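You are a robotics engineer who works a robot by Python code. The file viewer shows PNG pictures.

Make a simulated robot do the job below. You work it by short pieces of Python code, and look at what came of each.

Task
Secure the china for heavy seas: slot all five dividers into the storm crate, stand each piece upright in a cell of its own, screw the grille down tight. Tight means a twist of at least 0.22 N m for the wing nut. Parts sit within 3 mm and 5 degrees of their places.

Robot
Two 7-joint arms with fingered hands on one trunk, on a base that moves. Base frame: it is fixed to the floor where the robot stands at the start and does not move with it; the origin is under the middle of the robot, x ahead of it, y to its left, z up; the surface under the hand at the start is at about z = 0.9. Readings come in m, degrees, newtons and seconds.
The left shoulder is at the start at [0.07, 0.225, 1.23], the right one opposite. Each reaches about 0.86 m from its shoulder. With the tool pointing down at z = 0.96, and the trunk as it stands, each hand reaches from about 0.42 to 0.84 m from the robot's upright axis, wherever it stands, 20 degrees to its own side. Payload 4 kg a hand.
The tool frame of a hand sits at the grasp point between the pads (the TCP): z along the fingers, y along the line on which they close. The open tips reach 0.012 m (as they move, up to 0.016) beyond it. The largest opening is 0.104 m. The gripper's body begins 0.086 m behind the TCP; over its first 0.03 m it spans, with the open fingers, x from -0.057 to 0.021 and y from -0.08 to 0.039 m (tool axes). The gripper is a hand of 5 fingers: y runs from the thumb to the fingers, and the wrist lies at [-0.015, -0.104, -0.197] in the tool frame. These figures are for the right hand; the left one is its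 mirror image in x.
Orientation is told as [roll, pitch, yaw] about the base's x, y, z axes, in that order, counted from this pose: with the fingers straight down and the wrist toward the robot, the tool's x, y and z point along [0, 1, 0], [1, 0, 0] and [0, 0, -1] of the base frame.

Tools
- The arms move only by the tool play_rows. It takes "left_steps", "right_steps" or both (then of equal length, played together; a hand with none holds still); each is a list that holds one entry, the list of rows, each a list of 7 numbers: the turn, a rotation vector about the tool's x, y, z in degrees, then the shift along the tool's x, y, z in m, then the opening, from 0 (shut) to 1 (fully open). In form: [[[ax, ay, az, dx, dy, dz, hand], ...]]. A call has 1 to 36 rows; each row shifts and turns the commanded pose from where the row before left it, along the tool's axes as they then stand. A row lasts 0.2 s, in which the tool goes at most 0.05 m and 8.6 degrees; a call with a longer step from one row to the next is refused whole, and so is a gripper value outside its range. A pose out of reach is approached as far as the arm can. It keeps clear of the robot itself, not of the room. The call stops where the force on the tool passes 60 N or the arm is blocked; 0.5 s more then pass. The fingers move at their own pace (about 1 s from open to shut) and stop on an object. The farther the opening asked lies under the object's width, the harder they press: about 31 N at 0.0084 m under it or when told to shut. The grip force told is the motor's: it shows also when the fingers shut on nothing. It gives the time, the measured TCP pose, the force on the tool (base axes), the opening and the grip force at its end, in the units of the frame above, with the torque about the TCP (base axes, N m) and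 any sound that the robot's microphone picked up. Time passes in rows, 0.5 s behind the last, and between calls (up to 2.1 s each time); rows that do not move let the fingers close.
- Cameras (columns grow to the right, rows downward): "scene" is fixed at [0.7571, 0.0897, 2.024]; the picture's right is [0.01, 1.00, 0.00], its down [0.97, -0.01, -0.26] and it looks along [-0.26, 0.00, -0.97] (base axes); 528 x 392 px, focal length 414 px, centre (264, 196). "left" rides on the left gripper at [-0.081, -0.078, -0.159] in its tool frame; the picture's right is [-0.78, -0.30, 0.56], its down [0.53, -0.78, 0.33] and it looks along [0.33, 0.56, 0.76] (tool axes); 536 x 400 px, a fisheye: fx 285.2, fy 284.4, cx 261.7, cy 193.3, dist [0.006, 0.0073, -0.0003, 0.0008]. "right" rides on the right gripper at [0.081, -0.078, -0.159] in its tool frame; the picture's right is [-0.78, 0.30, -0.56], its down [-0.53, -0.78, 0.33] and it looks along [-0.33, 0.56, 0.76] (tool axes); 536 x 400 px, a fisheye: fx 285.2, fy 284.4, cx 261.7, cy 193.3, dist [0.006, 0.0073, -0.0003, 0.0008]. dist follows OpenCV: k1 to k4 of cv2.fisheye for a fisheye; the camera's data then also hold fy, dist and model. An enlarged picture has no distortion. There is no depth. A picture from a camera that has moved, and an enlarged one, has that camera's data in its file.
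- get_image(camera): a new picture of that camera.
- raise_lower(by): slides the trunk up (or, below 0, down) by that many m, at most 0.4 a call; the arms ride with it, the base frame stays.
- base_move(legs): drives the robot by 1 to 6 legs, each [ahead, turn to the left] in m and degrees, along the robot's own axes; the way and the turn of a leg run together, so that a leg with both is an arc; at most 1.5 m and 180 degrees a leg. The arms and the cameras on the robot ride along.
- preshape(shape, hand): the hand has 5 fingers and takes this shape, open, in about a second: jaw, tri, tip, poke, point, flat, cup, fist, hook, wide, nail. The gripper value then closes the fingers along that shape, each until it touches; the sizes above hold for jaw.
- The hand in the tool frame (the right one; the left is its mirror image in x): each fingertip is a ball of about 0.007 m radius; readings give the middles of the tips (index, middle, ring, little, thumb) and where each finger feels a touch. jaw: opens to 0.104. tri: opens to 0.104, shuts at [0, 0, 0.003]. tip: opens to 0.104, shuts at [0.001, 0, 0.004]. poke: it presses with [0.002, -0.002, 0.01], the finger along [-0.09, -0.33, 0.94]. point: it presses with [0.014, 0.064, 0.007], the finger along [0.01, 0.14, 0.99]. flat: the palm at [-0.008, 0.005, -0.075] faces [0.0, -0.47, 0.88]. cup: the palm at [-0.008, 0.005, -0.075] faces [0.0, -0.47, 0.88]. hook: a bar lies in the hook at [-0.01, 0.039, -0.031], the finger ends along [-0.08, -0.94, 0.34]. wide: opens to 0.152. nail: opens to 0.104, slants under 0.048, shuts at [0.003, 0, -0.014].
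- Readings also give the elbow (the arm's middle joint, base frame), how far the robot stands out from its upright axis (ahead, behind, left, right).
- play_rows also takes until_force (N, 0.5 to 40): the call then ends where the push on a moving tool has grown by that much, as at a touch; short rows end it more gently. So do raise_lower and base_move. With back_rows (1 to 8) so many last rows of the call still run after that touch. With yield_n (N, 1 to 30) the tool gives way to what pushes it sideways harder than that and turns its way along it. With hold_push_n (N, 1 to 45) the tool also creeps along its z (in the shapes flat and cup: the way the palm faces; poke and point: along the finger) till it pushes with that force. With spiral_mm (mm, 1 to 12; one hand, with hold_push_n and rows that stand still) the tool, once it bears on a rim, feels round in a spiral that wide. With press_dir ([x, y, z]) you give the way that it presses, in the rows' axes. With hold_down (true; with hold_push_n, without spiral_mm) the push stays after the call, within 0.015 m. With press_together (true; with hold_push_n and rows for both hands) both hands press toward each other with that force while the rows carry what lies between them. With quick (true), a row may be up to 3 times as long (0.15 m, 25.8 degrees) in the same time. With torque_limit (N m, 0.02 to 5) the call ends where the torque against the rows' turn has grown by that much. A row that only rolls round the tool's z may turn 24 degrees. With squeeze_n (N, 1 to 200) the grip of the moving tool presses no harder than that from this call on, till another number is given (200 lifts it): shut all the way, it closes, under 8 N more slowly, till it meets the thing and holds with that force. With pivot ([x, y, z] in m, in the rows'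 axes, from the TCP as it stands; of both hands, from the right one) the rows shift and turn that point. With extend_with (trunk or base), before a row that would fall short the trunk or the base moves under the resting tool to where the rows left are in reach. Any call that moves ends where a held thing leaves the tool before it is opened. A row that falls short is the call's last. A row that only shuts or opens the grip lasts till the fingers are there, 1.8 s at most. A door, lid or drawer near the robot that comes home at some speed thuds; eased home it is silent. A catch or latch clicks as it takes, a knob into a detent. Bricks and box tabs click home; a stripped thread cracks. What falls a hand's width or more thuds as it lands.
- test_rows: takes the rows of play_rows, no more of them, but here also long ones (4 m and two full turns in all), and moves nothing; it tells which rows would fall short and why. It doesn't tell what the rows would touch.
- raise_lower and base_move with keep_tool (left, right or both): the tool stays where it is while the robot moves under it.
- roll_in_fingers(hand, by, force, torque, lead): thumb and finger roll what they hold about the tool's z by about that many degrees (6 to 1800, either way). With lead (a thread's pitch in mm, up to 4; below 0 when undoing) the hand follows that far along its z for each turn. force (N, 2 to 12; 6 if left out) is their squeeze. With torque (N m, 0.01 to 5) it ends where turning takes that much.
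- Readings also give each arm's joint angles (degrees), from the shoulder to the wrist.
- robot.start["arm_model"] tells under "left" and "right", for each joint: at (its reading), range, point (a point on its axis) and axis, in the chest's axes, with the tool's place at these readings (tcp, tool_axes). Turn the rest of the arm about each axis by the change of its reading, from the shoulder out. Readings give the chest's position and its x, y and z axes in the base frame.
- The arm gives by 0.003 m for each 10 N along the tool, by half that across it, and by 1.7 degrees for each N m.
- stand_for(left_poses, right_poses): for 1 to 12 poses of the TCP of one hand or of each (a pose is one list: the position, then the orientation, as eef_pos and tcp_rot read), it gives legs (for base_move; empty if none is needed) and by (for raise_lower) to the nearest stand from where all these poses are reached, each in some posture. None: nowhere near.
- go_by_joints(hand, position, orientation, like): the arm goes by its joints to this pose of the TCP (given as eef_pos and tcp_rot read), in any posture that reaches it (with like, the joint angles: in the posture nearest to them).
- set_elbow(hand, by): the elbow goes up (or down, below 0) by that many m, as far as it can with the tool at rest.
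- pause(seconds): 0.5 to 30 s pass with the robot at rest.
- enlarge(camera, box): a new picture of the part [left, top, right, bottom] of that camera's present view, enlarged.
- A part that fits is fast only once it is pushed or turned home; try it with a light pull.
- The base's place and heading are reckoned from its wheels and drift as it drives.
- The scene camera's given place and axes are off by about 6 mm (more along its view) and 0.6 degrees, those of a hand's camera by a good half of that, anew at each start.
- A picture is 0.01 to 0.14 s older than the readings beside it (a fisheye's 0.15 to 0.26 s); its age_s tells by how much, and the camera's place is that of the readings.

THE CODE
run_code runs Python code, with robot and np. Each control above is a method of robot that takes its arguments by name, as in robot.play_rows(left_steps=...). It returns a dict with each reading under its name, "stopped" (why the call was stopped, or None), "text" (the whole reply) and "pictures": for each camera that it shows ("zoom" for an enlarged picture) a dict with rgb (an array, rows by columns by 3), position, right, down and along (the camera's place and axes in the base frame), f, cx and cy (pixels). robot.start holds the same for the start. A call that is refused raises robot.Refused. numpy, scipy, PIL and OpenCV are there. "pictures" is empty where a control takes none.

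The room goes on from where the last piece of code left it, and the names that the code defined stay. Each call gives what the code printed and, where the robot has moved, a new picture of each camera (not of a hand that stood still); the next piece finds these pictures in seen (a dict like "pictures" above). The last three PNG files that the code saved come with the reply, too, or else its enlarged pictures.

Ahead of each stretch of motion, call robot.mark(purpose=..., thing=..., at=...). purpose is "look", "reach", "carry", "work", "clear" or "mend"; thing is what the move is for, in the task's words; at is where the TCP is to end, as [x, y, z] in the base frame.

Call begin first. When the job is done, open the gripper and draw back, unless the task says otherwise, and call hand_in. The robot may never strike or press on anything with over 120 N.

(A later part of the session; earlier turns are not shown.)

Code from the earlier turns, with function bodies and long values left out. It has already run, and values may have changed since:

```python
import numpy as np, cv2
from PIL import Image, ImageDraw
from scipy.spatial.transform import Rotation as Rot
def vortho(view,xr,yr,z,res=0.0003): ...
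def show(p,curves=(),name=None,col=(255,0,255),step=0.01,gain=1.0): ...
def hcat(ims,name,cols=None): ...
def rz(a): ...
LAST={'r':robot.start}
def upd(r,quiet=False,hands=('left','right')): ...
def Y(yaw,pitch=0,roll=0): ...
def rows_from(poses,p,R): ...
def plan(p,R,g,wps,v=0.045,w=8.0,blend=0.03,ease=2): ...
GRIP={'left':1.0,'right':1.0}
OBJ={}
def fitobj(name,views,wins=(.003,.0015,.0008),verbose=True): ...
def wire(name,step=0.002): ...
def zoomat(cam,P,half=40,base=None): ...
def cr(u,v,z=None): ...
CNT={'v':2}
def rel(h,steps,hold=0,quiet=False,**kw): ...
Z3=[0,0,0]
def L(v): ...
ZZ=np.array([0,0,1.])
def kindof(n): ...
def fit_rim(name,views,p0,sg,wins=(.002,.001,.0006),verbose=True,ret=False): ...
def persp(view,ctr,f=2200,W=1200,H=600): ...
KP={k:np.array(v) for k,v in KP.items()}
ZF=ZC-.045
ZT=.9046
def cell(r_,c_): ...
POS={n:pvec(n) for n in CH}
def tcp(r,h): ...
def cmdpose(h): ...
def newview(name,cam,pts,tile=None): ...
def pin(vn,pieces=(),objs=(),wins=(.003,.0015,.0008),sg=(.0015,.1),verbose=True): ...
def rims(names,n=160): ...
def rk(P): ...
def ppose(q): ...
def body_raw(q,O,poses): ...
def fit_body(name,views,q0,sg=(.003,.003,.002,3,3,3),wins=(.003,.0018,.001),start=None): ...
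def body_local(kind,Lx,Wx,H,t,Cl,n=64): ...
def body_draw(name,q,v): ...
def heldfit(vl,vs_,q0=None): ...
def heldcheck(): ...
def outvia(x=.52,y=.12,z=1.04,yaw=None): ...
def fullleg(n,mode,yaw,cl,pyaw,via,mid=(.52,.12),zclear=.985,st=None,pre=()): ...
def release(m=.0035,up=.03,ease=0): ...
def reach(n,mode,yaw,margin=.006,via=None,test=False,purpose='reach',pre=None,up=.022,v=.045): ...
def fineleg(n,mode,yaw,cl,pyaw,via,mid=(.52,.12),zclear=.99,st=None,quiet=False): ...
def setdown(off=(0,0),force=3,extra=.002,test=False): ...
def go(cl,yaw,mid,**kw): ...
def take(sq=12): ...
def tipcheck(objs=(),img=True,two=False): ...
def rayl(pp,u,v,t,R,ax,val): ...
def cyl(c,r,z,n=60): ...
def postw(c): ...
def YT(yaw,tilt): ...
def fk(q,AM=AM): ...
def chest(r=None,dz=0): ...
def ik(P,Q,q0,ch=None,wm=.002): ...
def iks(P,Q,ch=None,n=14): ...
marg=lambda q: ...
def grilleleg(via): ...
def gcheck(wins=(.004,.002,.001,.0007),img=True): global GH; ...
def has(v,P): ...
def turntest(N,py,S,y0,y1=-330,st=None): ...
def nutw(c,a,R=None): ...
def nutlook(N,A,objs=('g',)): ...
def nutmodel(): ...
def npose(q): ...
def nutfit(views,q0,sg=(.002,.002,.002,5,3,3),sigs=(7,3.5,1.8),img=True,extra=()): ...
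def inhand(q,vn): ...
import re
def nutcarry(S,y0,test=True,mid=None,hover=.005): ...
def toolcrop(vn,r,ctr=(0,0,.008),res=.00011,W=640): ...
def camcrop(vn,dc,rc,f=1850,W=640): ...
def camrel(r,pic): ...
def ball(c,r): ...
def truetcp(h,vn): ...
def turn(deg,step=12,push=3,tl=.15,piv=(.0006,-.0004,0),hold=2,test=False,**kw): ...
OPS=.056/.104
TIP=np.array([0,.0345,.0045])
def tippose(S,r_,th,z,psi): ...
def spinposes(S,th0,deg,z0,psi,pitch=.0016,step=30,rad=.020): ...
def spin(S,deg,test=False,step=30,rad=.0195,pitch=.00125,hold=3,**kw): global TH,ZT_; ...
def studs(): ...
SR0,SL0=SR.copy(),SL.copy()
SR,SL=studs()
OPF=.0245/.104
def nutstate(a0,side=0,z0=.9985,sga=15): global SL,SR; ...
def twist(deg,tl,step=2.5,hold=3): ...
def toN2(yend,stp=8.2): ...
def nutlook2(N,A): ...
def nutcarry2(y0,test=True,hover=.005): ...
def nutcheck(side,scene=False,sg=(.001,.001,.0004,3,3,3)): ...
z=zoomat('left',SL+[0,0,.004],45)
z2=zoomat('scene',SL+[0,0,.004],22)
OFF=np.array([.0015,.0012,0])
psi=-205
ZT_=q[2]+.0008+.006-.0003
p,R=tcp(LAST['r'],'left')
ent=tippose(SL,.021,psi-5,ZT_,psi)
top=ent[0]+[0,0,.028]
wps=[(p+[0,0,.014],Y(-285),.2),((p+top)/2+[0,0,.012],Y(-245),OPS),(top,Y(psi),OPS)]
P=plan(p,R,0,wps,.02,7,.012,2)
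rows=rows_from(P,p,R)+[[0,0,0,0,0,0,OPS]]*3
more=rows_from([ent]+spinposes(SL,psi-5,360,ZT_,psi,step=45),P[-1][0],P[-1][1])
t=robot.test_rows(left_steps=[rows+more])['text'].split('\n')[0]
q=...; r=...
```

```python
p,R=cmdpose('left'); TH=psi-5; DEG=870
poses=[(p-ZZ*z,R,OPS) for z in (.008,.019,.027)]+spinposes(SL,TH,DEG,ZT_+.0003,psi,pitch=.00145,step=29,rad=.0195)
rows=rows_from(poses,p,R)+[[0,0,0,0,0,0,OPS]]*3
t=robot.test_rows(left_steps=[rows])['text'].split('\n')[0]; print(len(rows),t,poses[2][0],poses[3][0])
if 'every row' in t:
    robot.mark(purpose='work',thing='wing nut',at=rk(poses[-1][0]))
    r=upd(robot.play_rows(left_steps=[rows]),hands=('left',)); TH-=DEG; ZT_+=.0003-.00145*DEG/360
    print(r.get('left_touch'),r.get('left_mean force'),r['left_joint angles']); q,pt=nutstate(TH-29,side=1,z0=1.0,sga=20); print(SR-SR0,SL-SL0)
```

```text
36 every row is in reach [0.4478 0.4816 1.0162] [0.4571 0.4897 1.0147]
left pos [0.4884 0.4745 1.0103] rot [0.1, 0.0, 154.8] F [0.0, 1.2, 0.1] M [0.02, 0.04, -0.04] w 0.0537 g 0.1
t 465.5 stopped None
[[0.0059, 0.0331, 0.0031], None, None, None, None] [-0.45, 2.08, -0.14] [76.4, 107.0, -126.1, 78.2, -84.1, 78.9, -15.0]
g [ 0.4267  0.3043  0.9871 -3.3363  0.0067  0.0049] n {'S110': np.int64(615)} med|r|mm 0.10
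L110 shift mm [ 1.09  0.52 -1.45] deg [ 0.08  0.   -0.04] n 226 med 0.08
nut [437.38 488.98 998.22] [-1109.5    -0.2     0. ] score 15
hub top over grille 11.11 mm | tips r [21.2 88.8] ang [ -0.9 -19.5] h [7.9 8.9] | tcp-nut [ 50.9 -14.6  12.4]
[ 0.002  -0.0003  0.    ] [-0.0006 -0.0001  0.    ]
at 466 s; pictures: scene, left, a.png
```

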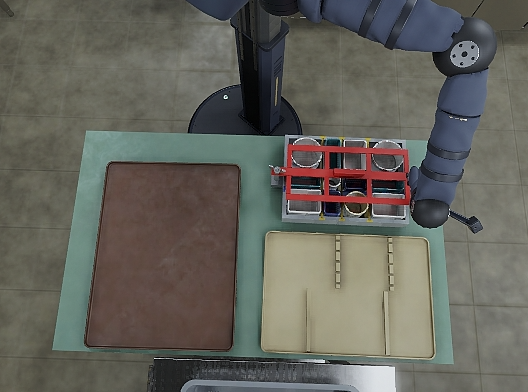

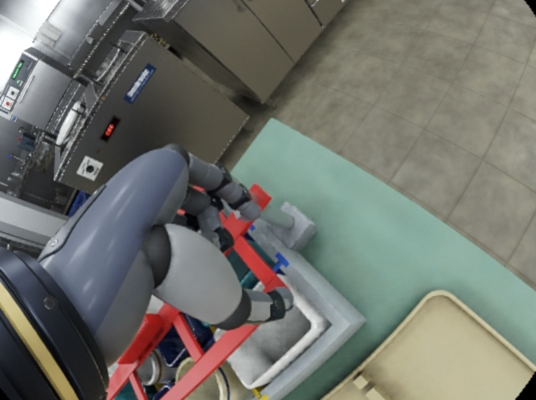

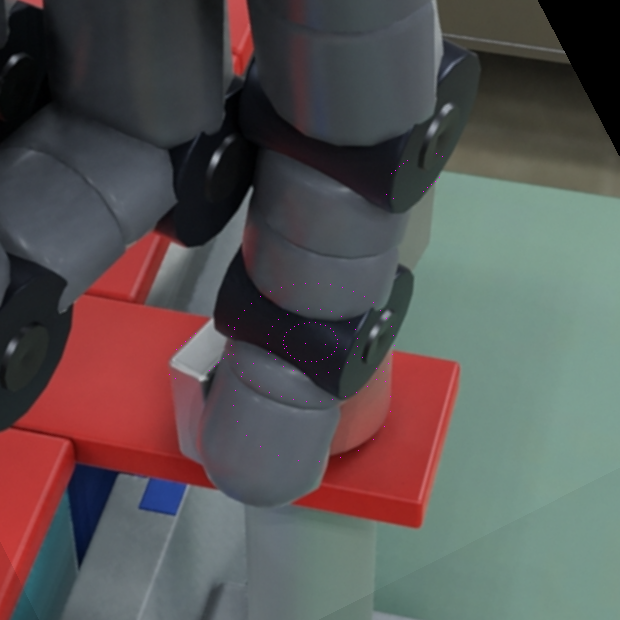

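```python
def spin(S,deg,test=False,step=30,rad=.0195,pitch=.00145,hold=3,**kw):
    global TH,ZT_
    p,R=cmdpose('left'); poses=spinposes(S,TH,deg,ZT_,psi,pitch=pitch,step=step,rad=rad); rows=rows_from(poses,p,R)+[[0,0,0,0,0,0,OPS]]*hold
    t=robot.test_rows(left_steps=[rows])['text'].split('\n')[0]; print(len(rows),t)
    if test or 'every row' not in t: return None
    robot.mark(purpose='work',thing='wing nut',at=rk(poses[-1][0]))
    r=upd(robot.play_rows(left_steps=[rows],**kw),hands=('left',)); print(r.get('left_touch'),r.get('left_mean force'))
    print([l for l in r['text'].split('\n') if any(w in l for w in ('sound','heard','click','crack'))])
    if r['stopped']:
        p,R=tcp(r,'left'); w=p+R@TIP+OFF*.5-S; a=np.degrees(np.arctan2(w[1],w[0])); m=re.search(r'row (\d+)',r['stopped']); est=TH-deg*min(1,(int(m.group(1))-.5)/len(poses)); new=a+360*round((est-a)/360); ZT_-=pitch*(TH-new)/360; TH=new
    else: TH-=deg; ZT_-=pitch*deg/360
    return r
r=spin(SL,180); q,pt=nutstate(TH-29,side=1,z0=.9995,sga=15)
```

```text
9 every row is in reach
left pos [0.4487 0.4745 1.0102] rot [0.1, 0.0, 155.0] F [-2.3, -1.3, -0.3] M [0.0, -0.03, 0.09] w 0.0595 g 0.1
t 467.8 stopped None
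[[-0.0058, 0.0382, -0.003], None, None, None, None] [-0.9, -1.71, 0.09]
[]
g [ 0.4267  0.3043  0.9871 -3.3373  0.0093  0.0059] n {'S111': np.int64(599)} med|r|mm 0.10
L111 shift mm [ 1.12  1.73 -0.67] deg [-0.01 -0.03 -0.1 ] n 238 med 0.08
nut [437.42 488.9  999.78] [-1280.9    -0.2     0.1] score 40
hub top over grille 12.67 mm | tips r [22.3 53.5] ang [179.5 -34.4] h [6.4 7.1] | tcp-nut [ 11.3 -15.3  10.5]
at 468 s; pictures: scene, left, a.png
```

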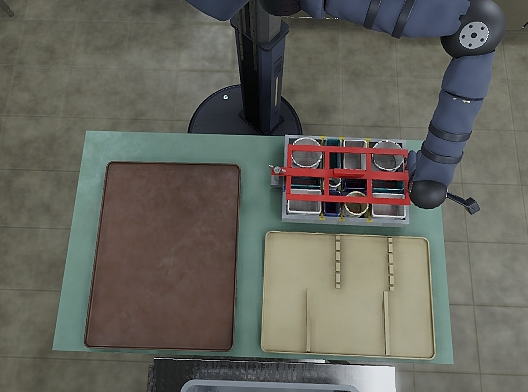

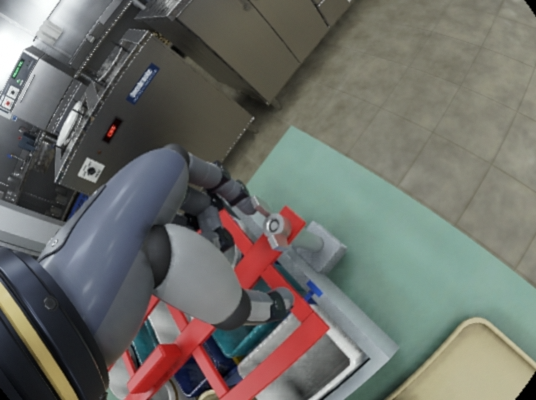

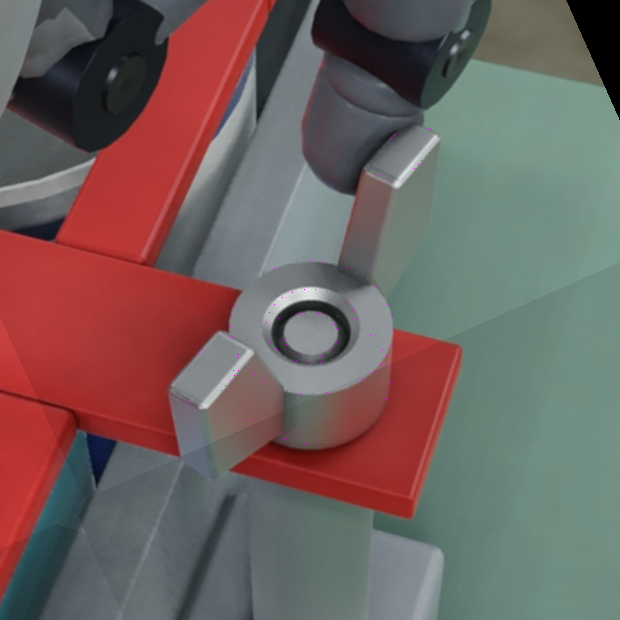

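```python
r=spin(SL,300,step=15,until_force=6.5,hold=1,pitch=.0013)
print(TH)
```

```text
21 every row is in reach
left pos [0.46   0.4572 1.0088] rot [0.1, 0.0, 154.9] F [1.4, -1.5, 1.4] M [0.02, 0.03, 0.05] w 0.0564 g 0.1
t 472.5 stopped None
[[-0.0042, 0.0442, -0.0041], None, None, None, None] None
[]
-1560
at 473 s; pictures: scene, left
```

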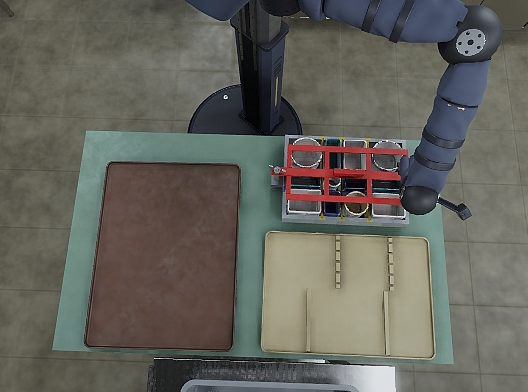

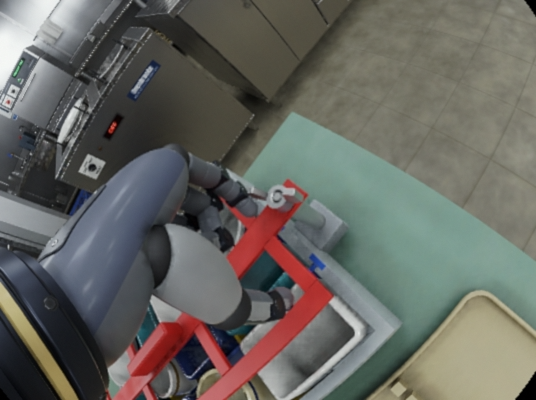

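```python
r=spin(SL,280,step=8,until_force=6,hold=1,pitch=.0013)
print(TH); q,pt=nutstate(TH-20,side=1,z0=.9985,sga=15); print(SR-SR0,SL-SL0)
```

```text
36 every row is in reach
left pos [0.4517 0.4862 1.0108] rot [0.2, 0.1, 155.6] F [-1.6, -3.3, 0.6] M [0.03, 0.0, 0.12] w 0.0596 g 0.0
t 476.0 stopped stopped in row 15 (left hand): the force on the tool changed by as much as was asked; the commanded pose now lies on the row's line, as far along as the tool got
[[-0.0045, 0.0336, 0.0032], None, None, None, None] None
[]
-1651.241165225364
g [ 0.4267  0.3043  0.9871 -3.3562  0.0102  0.0067] n {'S112': np.int64(629)} med|r|mm 0.11
L112 shift mm [ 1.46  1.96 -1.67] deg [-0.02 -0.02 -0.08] n 204 med 0.10
nut [437.43 488.75 998.63] [-1673.1    -0.3     0.2] score 37
hub top over grille 11.52 mm | tips r [21.  51.9] ang [147.5 -20.7] h [6.4 8. ] | tcp-nut [15.5 -3.6 11.6]
[ 0.002  -0.0003  0.    ] [-0.0005 -0.0001  0.    ]
at 476 s; pictures: scene, left, a.png
```

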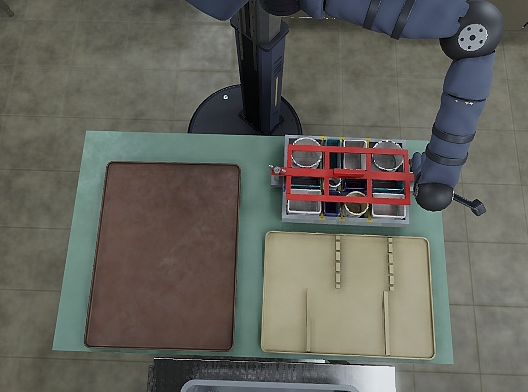

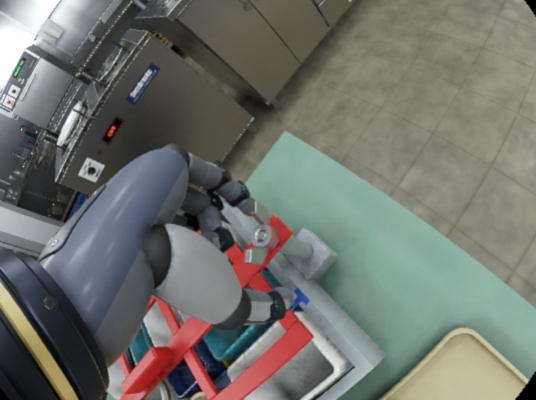

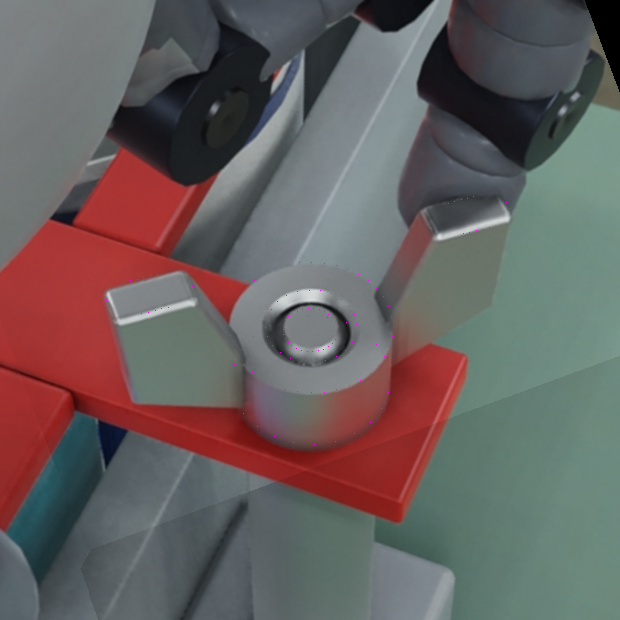

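```python
robot.mark(purpose='work',thing='wing nut',at=rk(np.r_[q[:2],1.008]))
d=np.array([-.0155-.0003,.0036-.0006,-.002])
st=[(d/3,[0,0,4])]+[(d/3,[0,0,4])]+[(d/3,Z3,.045/.104),(Z3,Z3,OPF)]
r=rel('left',st,hold=3); print(r.get('left_touch'),r['left_joint angles'],[l for l in r['text'].split('\n') if 'allow' in l]); q,pt=nutstate(126.9,side=1,sga=5)
```

```text
left pos [0.4374 0.4897 1.0078] rot [0.2, -0.1, 163.2] F [-0.1, -0.1, 0.1] M [-0.03, -0.02, 0.01] w 0.0235 g 0.0
t 478.6 stopped None
mean F [0.2, -0.1, -0.02]
None [75.8, 112.8, -128.6, 81.3, -81.3, 76.7, -11.5] ["left joints allow a turn about the tool's z of: [100.0, -360.0]"]
g [ 0.4267  0.3043  0.9871 -3.3576  0.011   0.0077] n {'S113': np.int64(629)} med|r|mm 0.10
L113 shift mm [1.4  0.77 0.08] deg [-0.02 -0.   -0.09] n 223 med 0.06
nut [437.62 488.71 998.66] [128.8   0.1  -0. ] score 36
hub top over grille 11.55 mm | tips r [19.4 19.9] ang [159.9 -17.7] h [4.7 5.3] | tcp-nut [0.3 0.7 8.5]
at 479 s; pictures: scene, left, a.png
```

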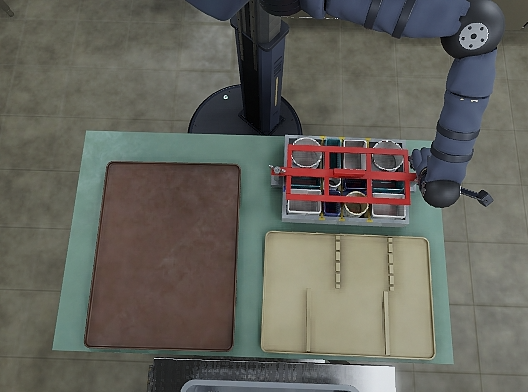

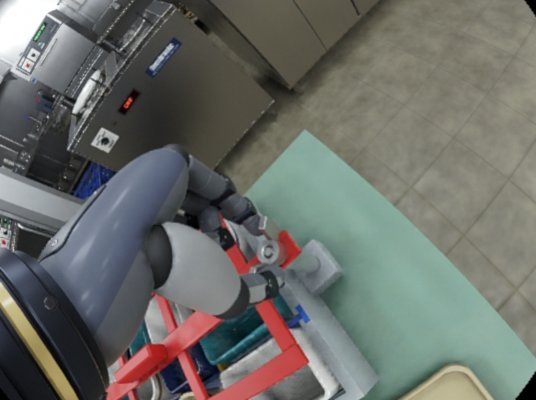

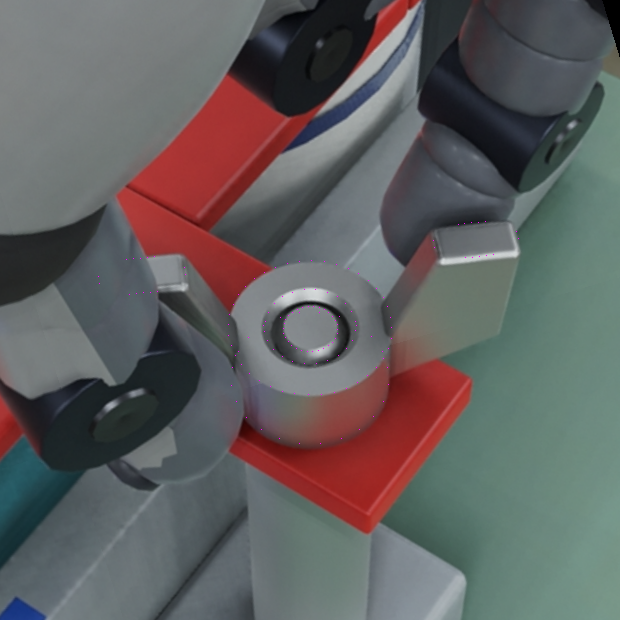

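```python
t=robot.test_rows(left_steps=[[[0,0,2.5,0,0,0,OPF]]*26])['text'].split('\n')[0]; print(t)
if 'every row' in t:
    r=twist(65,.30,hold=2); print(r['left_joint angles']); q,pt=nutstate(r['left_tcp_rot'][2]-17,side=1,sga=12); print(SR-SR0,SL-SL0)
```

```text
every row is in reach
left pos [0.436  0.4889 1.0075] rot [0.0, -0.1, 121.0] F [-0.9, 0.2, -0.5] M [0.02, 0.01, 0.26] w 0.0244 g 0.6
t 484.9 stopped stopped in row 18 (left hand): the torque grew by the amount asked; the commanded pose is now the measured one
[[-0.0049, 0.0202, 0.0033], None, None, None, [0.0002, -0.0178, 0.0016]] None [[0.0, 0.0195, 0.0039], [-0.0057, -0.019, 0.0027]]
["left joints allow a turn about the tool's z of: [60.0, -360.0]"]
[66.8, 117.1, -125.3, 100.0, -111.4, 65.6, -22.6]
g [ 0.4267  0.3043  0.9871 -3.3578  0.0114  0.0083] n {'S114': np.int64(588)} med|r|mm 0.11
L114 shift mm [ 1.27  0.96 -1.34] deg [ 0.01 -0.02 -0.06] n 164 med 0.10
nut [437.68 488.81 998.95] [107.3  -0.1  -0.2] score 32
hub top over grille 11.84 mm | tips r [20.4 18.7] ang [123.7 -45. ] h [4.5 5.7] | tcp-nut [-1.4  0.2  8.4]
[ 0.002  -0.0003  0.    ] [-0.0005 -0.0001  0.    ]
at 485 s; pictures: scene, left, a.png
```

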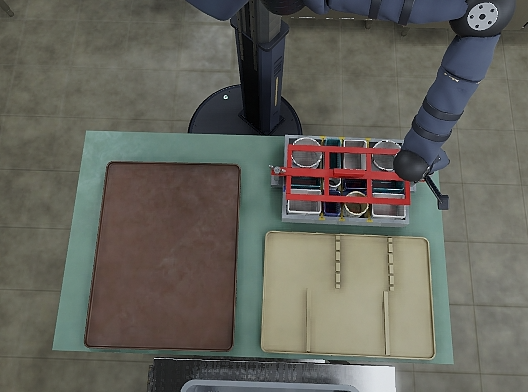

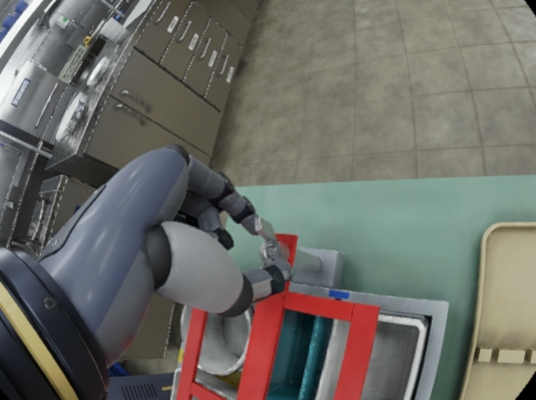

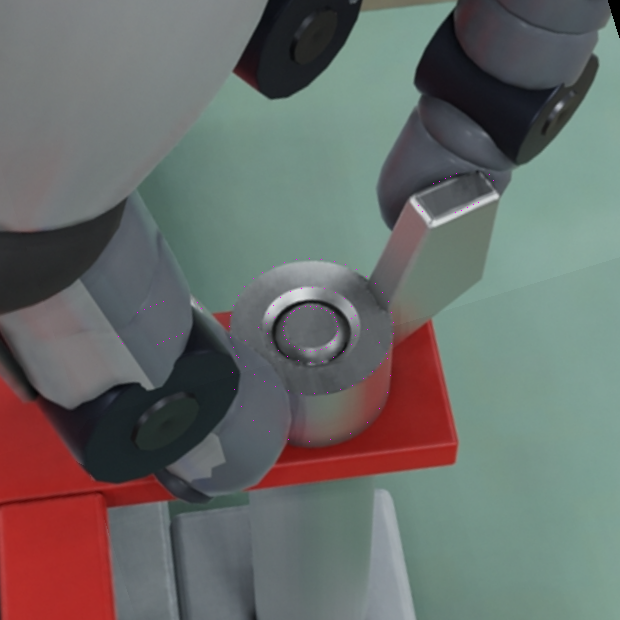

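```python
def msample(n=4):
    v=[]
    for i in range(n): r=upd(robot.pause(seconds=.5),hands=('left',),quiet=True); v.append(r['left_moment'][2])
    print('Mz',v,'mean %.3f'%np.mean(v),'meanF',r['left_mean force']); return np.mean(v)
msample(3)
r=twist(10,.17,step=2,hold=1); msample(4); q,pt=nutstate(103,side=1,sga=8)
```

```text
Mz [0.24, 0.28, 0.25] mean 0.257 meanF [-0.55, 0.09, -0.08]
left pos [0.4361 0.4898 1.0063] rot [0.3, 0.0, 111.1] F [-3.1, -0.5, 0.3] M [-0.03, 0.05, 0.44] w 0.0247 g 1.1
t 488.9 stopped None
[[-0.0041, 0.0209, 0.0031], None, None, None, [-0.0015, -0.0191, -0.001]] None [[0.0014, 0.0208, 0.0039], [-0.0077, -0.0179, 0.0029]]
["left joints allow a turn about the tool's z of: [50.0, -360.0]"]
Mz [0.38, 0.41, 0.42, 0.38] mean 0.397 meanF [-2.43, -0.62, 0.1]
g [ 0.4268  0.3043  0.9871 -3.3629  0.0122  0.009 ] n {'S115': np.int64(583)} med|r|mm 0.11
L115 shift mm [ 1.63 -1.04  0.55] deg [-0.02 -0.02 -0.  ] n 158 med 0.08
nut [437.69 488.92 998.74] [101.7  -0.2  -0.1] score 33
hub top over grille 11.63 mm | tips r [21.3 18.6] ang [119.9 -50.8] h [4.9 5.8] | tcp-nut [-1.8 -0.5  8.8]
at 491 s; pictures: scene, left, a.png
```

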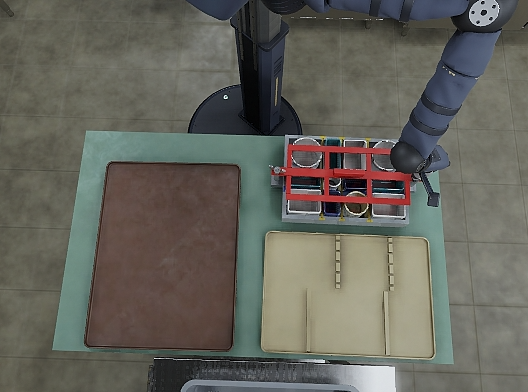

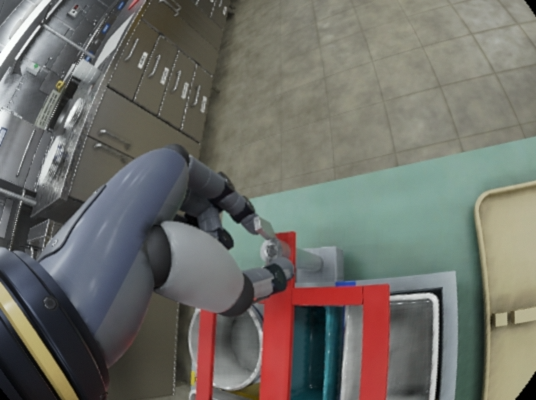

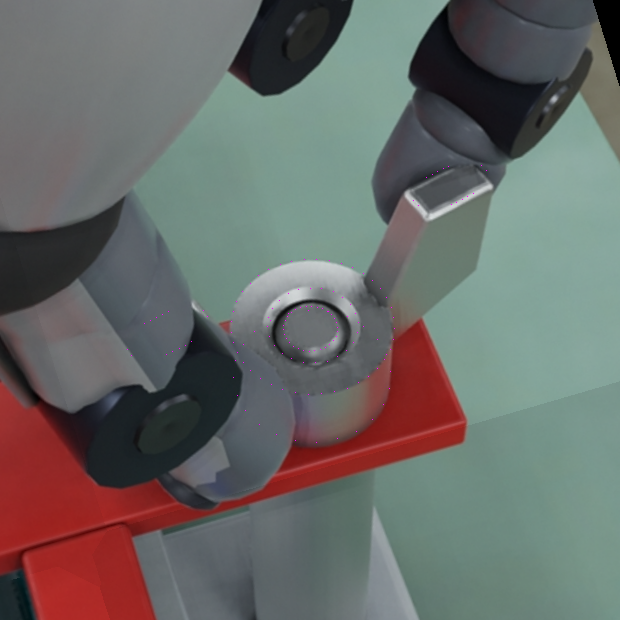

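```python
p,R=cmdpose('left'); R1=R@Rot.from_rotvec([0,0,np.radians(-28)]).as_matrix()
rows=[[0,0,-14,0,0,0,OPF],[0,0,-14,0,0,0,.04/.104]]
end=np.array([.40,.60,1.15])
P=[(p+[0,0,.012],R1,.5),(p+[0,0,.035],R1,.6)]; P+=plan(P[-1][0],R1,.6,[(p+[0,.01,.075],R1,.8),(end,Y(160),1.)],.04,7,.025,3)
rows+=rows_from(P,p,R1)+[[0,0,0,0,0,0,1.]]*3
t=robot.test_rows(left_steps=[rows])['text'].split('\n')[0]; print(len(rows),t)
if 'every row' in t:
    robot.mark(purpose='clear',thing='wing nut',at=rk(end))
    r=upd(robot.play_rows(left_steps=[rows]),hands=('left',)); GRIP['left']=1.; print(r['left_joint angles'],[l for l in r['text'].split('\n') if any(w in l for w in ('sound','heard','click','crack','thud'))])
    CNT['v']+=1; vl,vs_='L%d'%CNT['v'],'S%d'%CNT['v']; pts=np.vstack([wire('g',.015),wire('crate',.015),cyl(SR,.04,1.0,8),cyl(SL,.04,1.0,8),[cell(i,j) for i in (1,2,3) for j in (1,2,3,4)]])
    newview(vs_,'scene',pts); newview(vl,'left',pts,tile=110); o=OBJ['g']; o['obs']={}; fitobj('g',[vs_],wins=(.002,.001,.0007)); pin(vl,[],('g',))
    show(vortho(vs_,(.28,.57),(.07,.54),.97,.0003),[],'a.png',step=.02,gain=1.15)
    show(persp(vl,cr(0,0,.97),f=1500,W=1400,H=1000),[],'b.png',gain=1.1)
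```

```text
15 every row is in reach
left pos [0.4025 0.6011 1.1503] rot [0.1, 0.0, 160.1] F [-0.3, 1.7, -0.3] M [0.01, -0.02, 0.02] w 0.0958 g 0.1
t 494.0 stopped None
[66.2, 129.9, -107.5, 77.1, -86.7, 90.0, -34.1] []
g [ 0.4267  0.3043  0.9871 -3.3618  0.0122  0.0091] n {'S116': np.int64(643)} med|r|mm 0.10
L116 shift mm [ 0.8   0.41 -0.83] deg [ 0.06 -0.01 -0.05] n 259 med 0.11
at 495 s; pictures: scene, left, a.png, b.png
```

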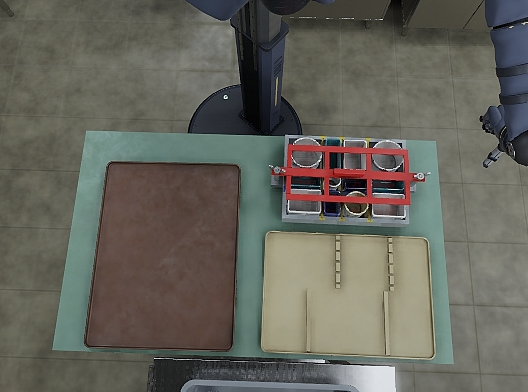

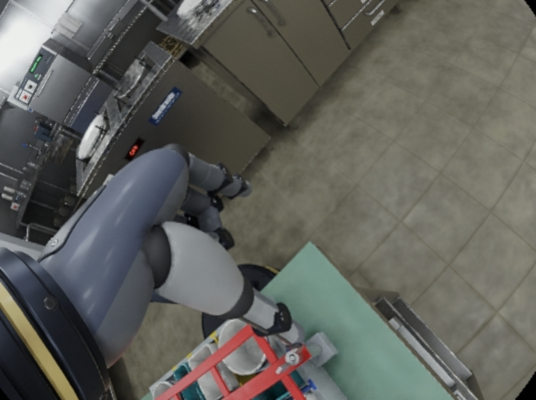

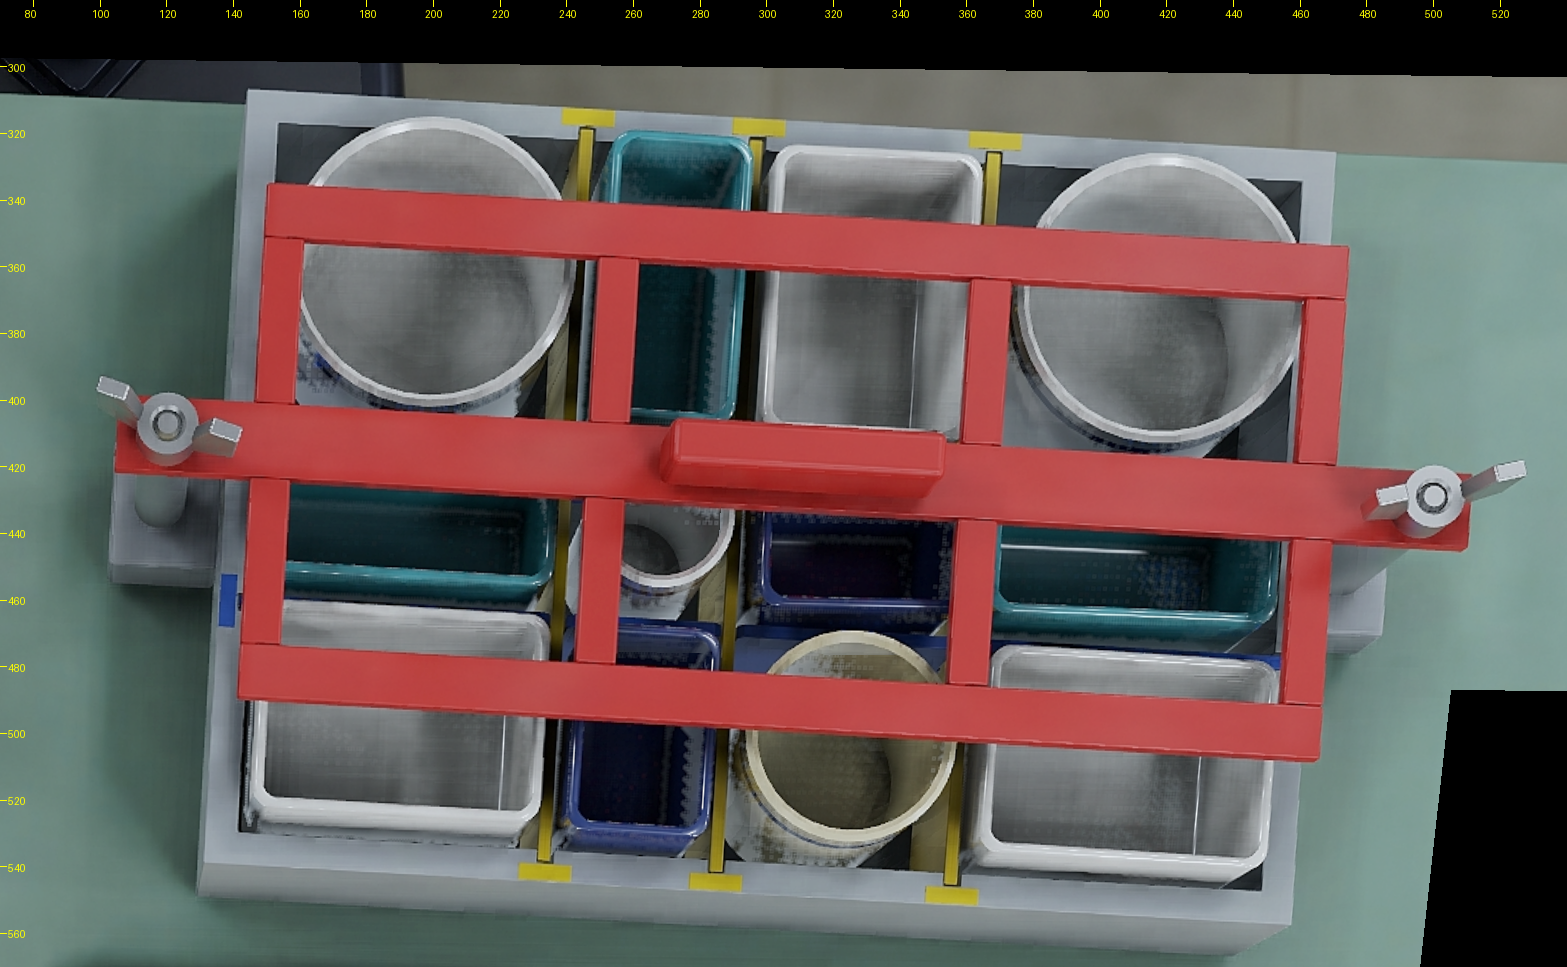

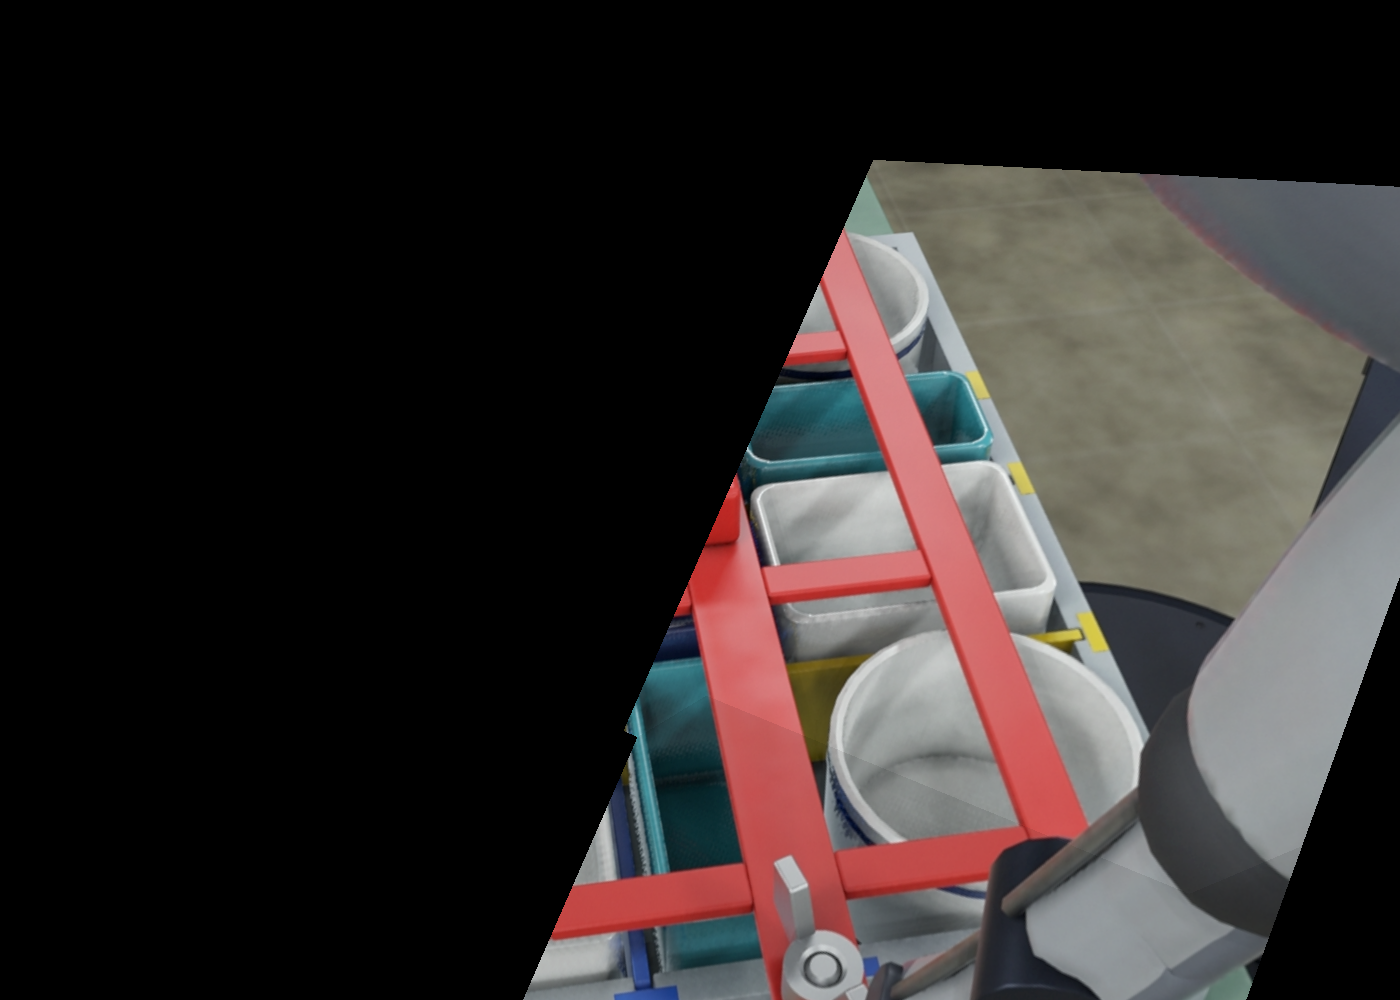

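```python
oc=OBJ['crate']; C_OLD=oc['p'].copy(); oc['obs']={}; oc['p']=C_OLD+[.0008,0,0,.4,0,0]; oc['p0']=oc['p'].copy(); oc['sg']=np.array([.003,.003,.00002,1,.001,.001])
fitobj('crate',[vs_],wins=(.002,.001,.0007)); cp=oc['p']; Rc=rz(cp[3]); print('grille in crate',((OBJ['g']['p'][:3]-cp[:3])@Rc*1000).round(1),'yaw',round(OBJ['g']['p'][3]-cp[3],2))
CELLS=dict(bowl2=(1,1),teal2=(1,2),wh2=(1,3),bowl1=(1,4),teal3=(2,1),egg=(2,2),blue1=(2,3),teal1=(2,4),wh1=(3,1),blue2=(3,2),mug=(3,3),wh3=(3,4))
us=(-.062,.012,.074); vv=(-.110,-.036,.026,.110); FIN={}
for n,(i,j) in CELLS.items():
    k=kindof(n); c=cp[:3]+Rc@[us[i-1],vv[j-1],0]; ya=cp[3]+(0 if n in('teal2','wh2','blue2') else 90); best=None
    for dx in (-.0015,0,.0015):
        for dy in (-.0015,0,.0015):
            try: res=fit_rim(n,[vs_],np.r_[c[0]+dx,c[1]+dy,KP[k][0]+ZF-ZT,ya,KP[k][1:4]],[.003,.003,.00005,3,.00005,.00005,.00005],wins=(.0015,.0008,.0005),verbose=False,ret=True)
            except Exception as ex: continue
            if best is None or res[1]>best[1]: best=res
    FIN[n]=best[0]; d=(best[0][:3]-c)@Rc*1000; print(n,(i,j),'off mm',d[:2].round(1),'|%.1f|'%np.hypot(d[0],d[1]),'yaw %.1f'%(best[0][3]-ya),'inliers',best[1]); POS[n]=best[0]
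SR,SL=studs()
for S,a in ((SR,69),(SL,102)): nutfit([vs_],np.r_[S[:2],.9985,a,0,0],sg=(.0005,.0005,.001,8,.3,.3),img=False)
show(vortho(vs_,(.28,.57),(.07,.54),.97,.0003),rims(list(CELLS)),'a.png',step=.02,gain=1.15)
```

```text
crate [ 0.4273  0.304   0.9549 -3.3011 -0.001   0.0015] n {'S116': np.int64(228)} med|r|mm 0.15
grille in crate [-0.6  0.3 32.2] yaw -0.06
bowl2 (1, 1) off mm [-0.3  1.3] |1.3| yaw 0.0 inliers 67
teal2 (1, 2) off mm [-0.6  0.5] |0.8| yaw -0.8 inliers 45
wh2 (1, 3) off mm [ 0.4 -1.7] |1.7| yaw 0.3 inliers 57
bowl1 (1, 4) off mm [-2.   0.5] |2.0| yaw 0.0 inliers 67
teal3 (2, 1) off mm [-1.1 -1.8] |2.1| yaw -0.3 inliers 33
egg (2, 2) off mm [-0.2 -0.3] |0.3| yaw 0.0 inliers 32
blue1 (2, 3) off mm [ 1.1 -0.2] |1.1| yaw 0.1 inliers 39
teal1 (2, 4) off mm [ 0.2 -2.5] |2.5| yaw 0.7 inliers 52
wh1 (3, 1) off mm [-2.2  0.2] |2.2| yaw -0.1 inliers 65
blue2 (3, 2) off mm [ 0.3 -1.1] |1.1| yaw -0.3 inliers 54
mug (3, 3) off mm [-0.1 -2.2] |2.2| yaw 0.0 inliers 66
wh3 (3, 4) off mm [ 1.  -0.6] |1.2| yaw -0.5 inliers 67
nut [416.27 119.25 997.95] [69.6  0.1  0.3] score 44
nut [437.74 488.87 998.41] [101.5   0.1   0.1] score 48
at 495 s; pictures: a.png
```

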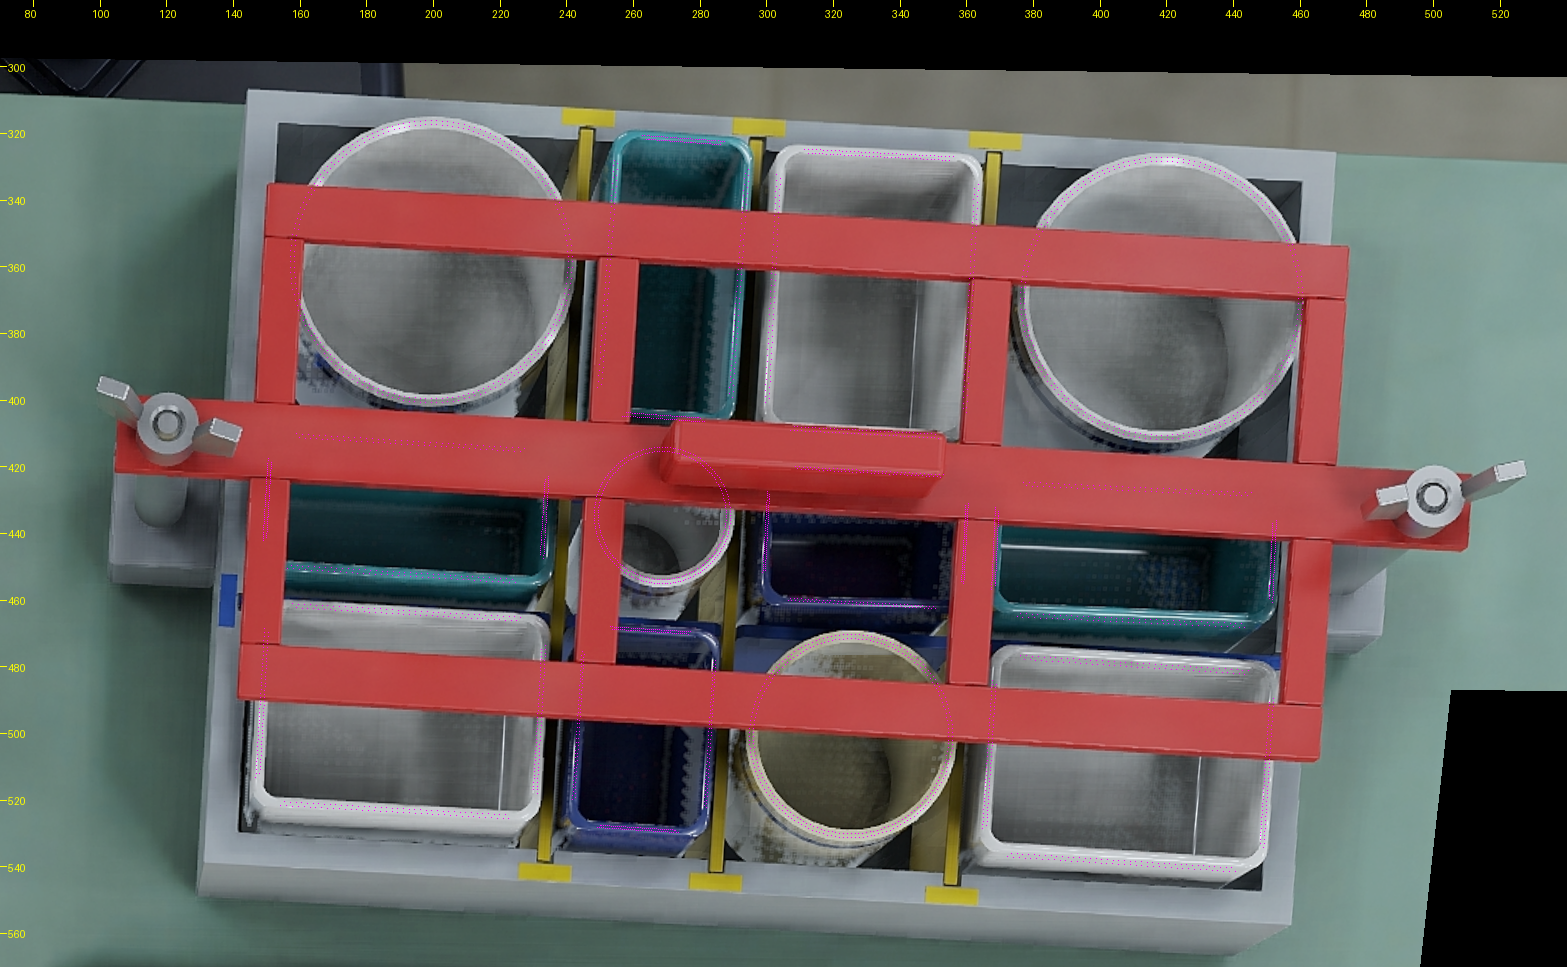

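Request:
hand_in()

```text
Handed in.
```

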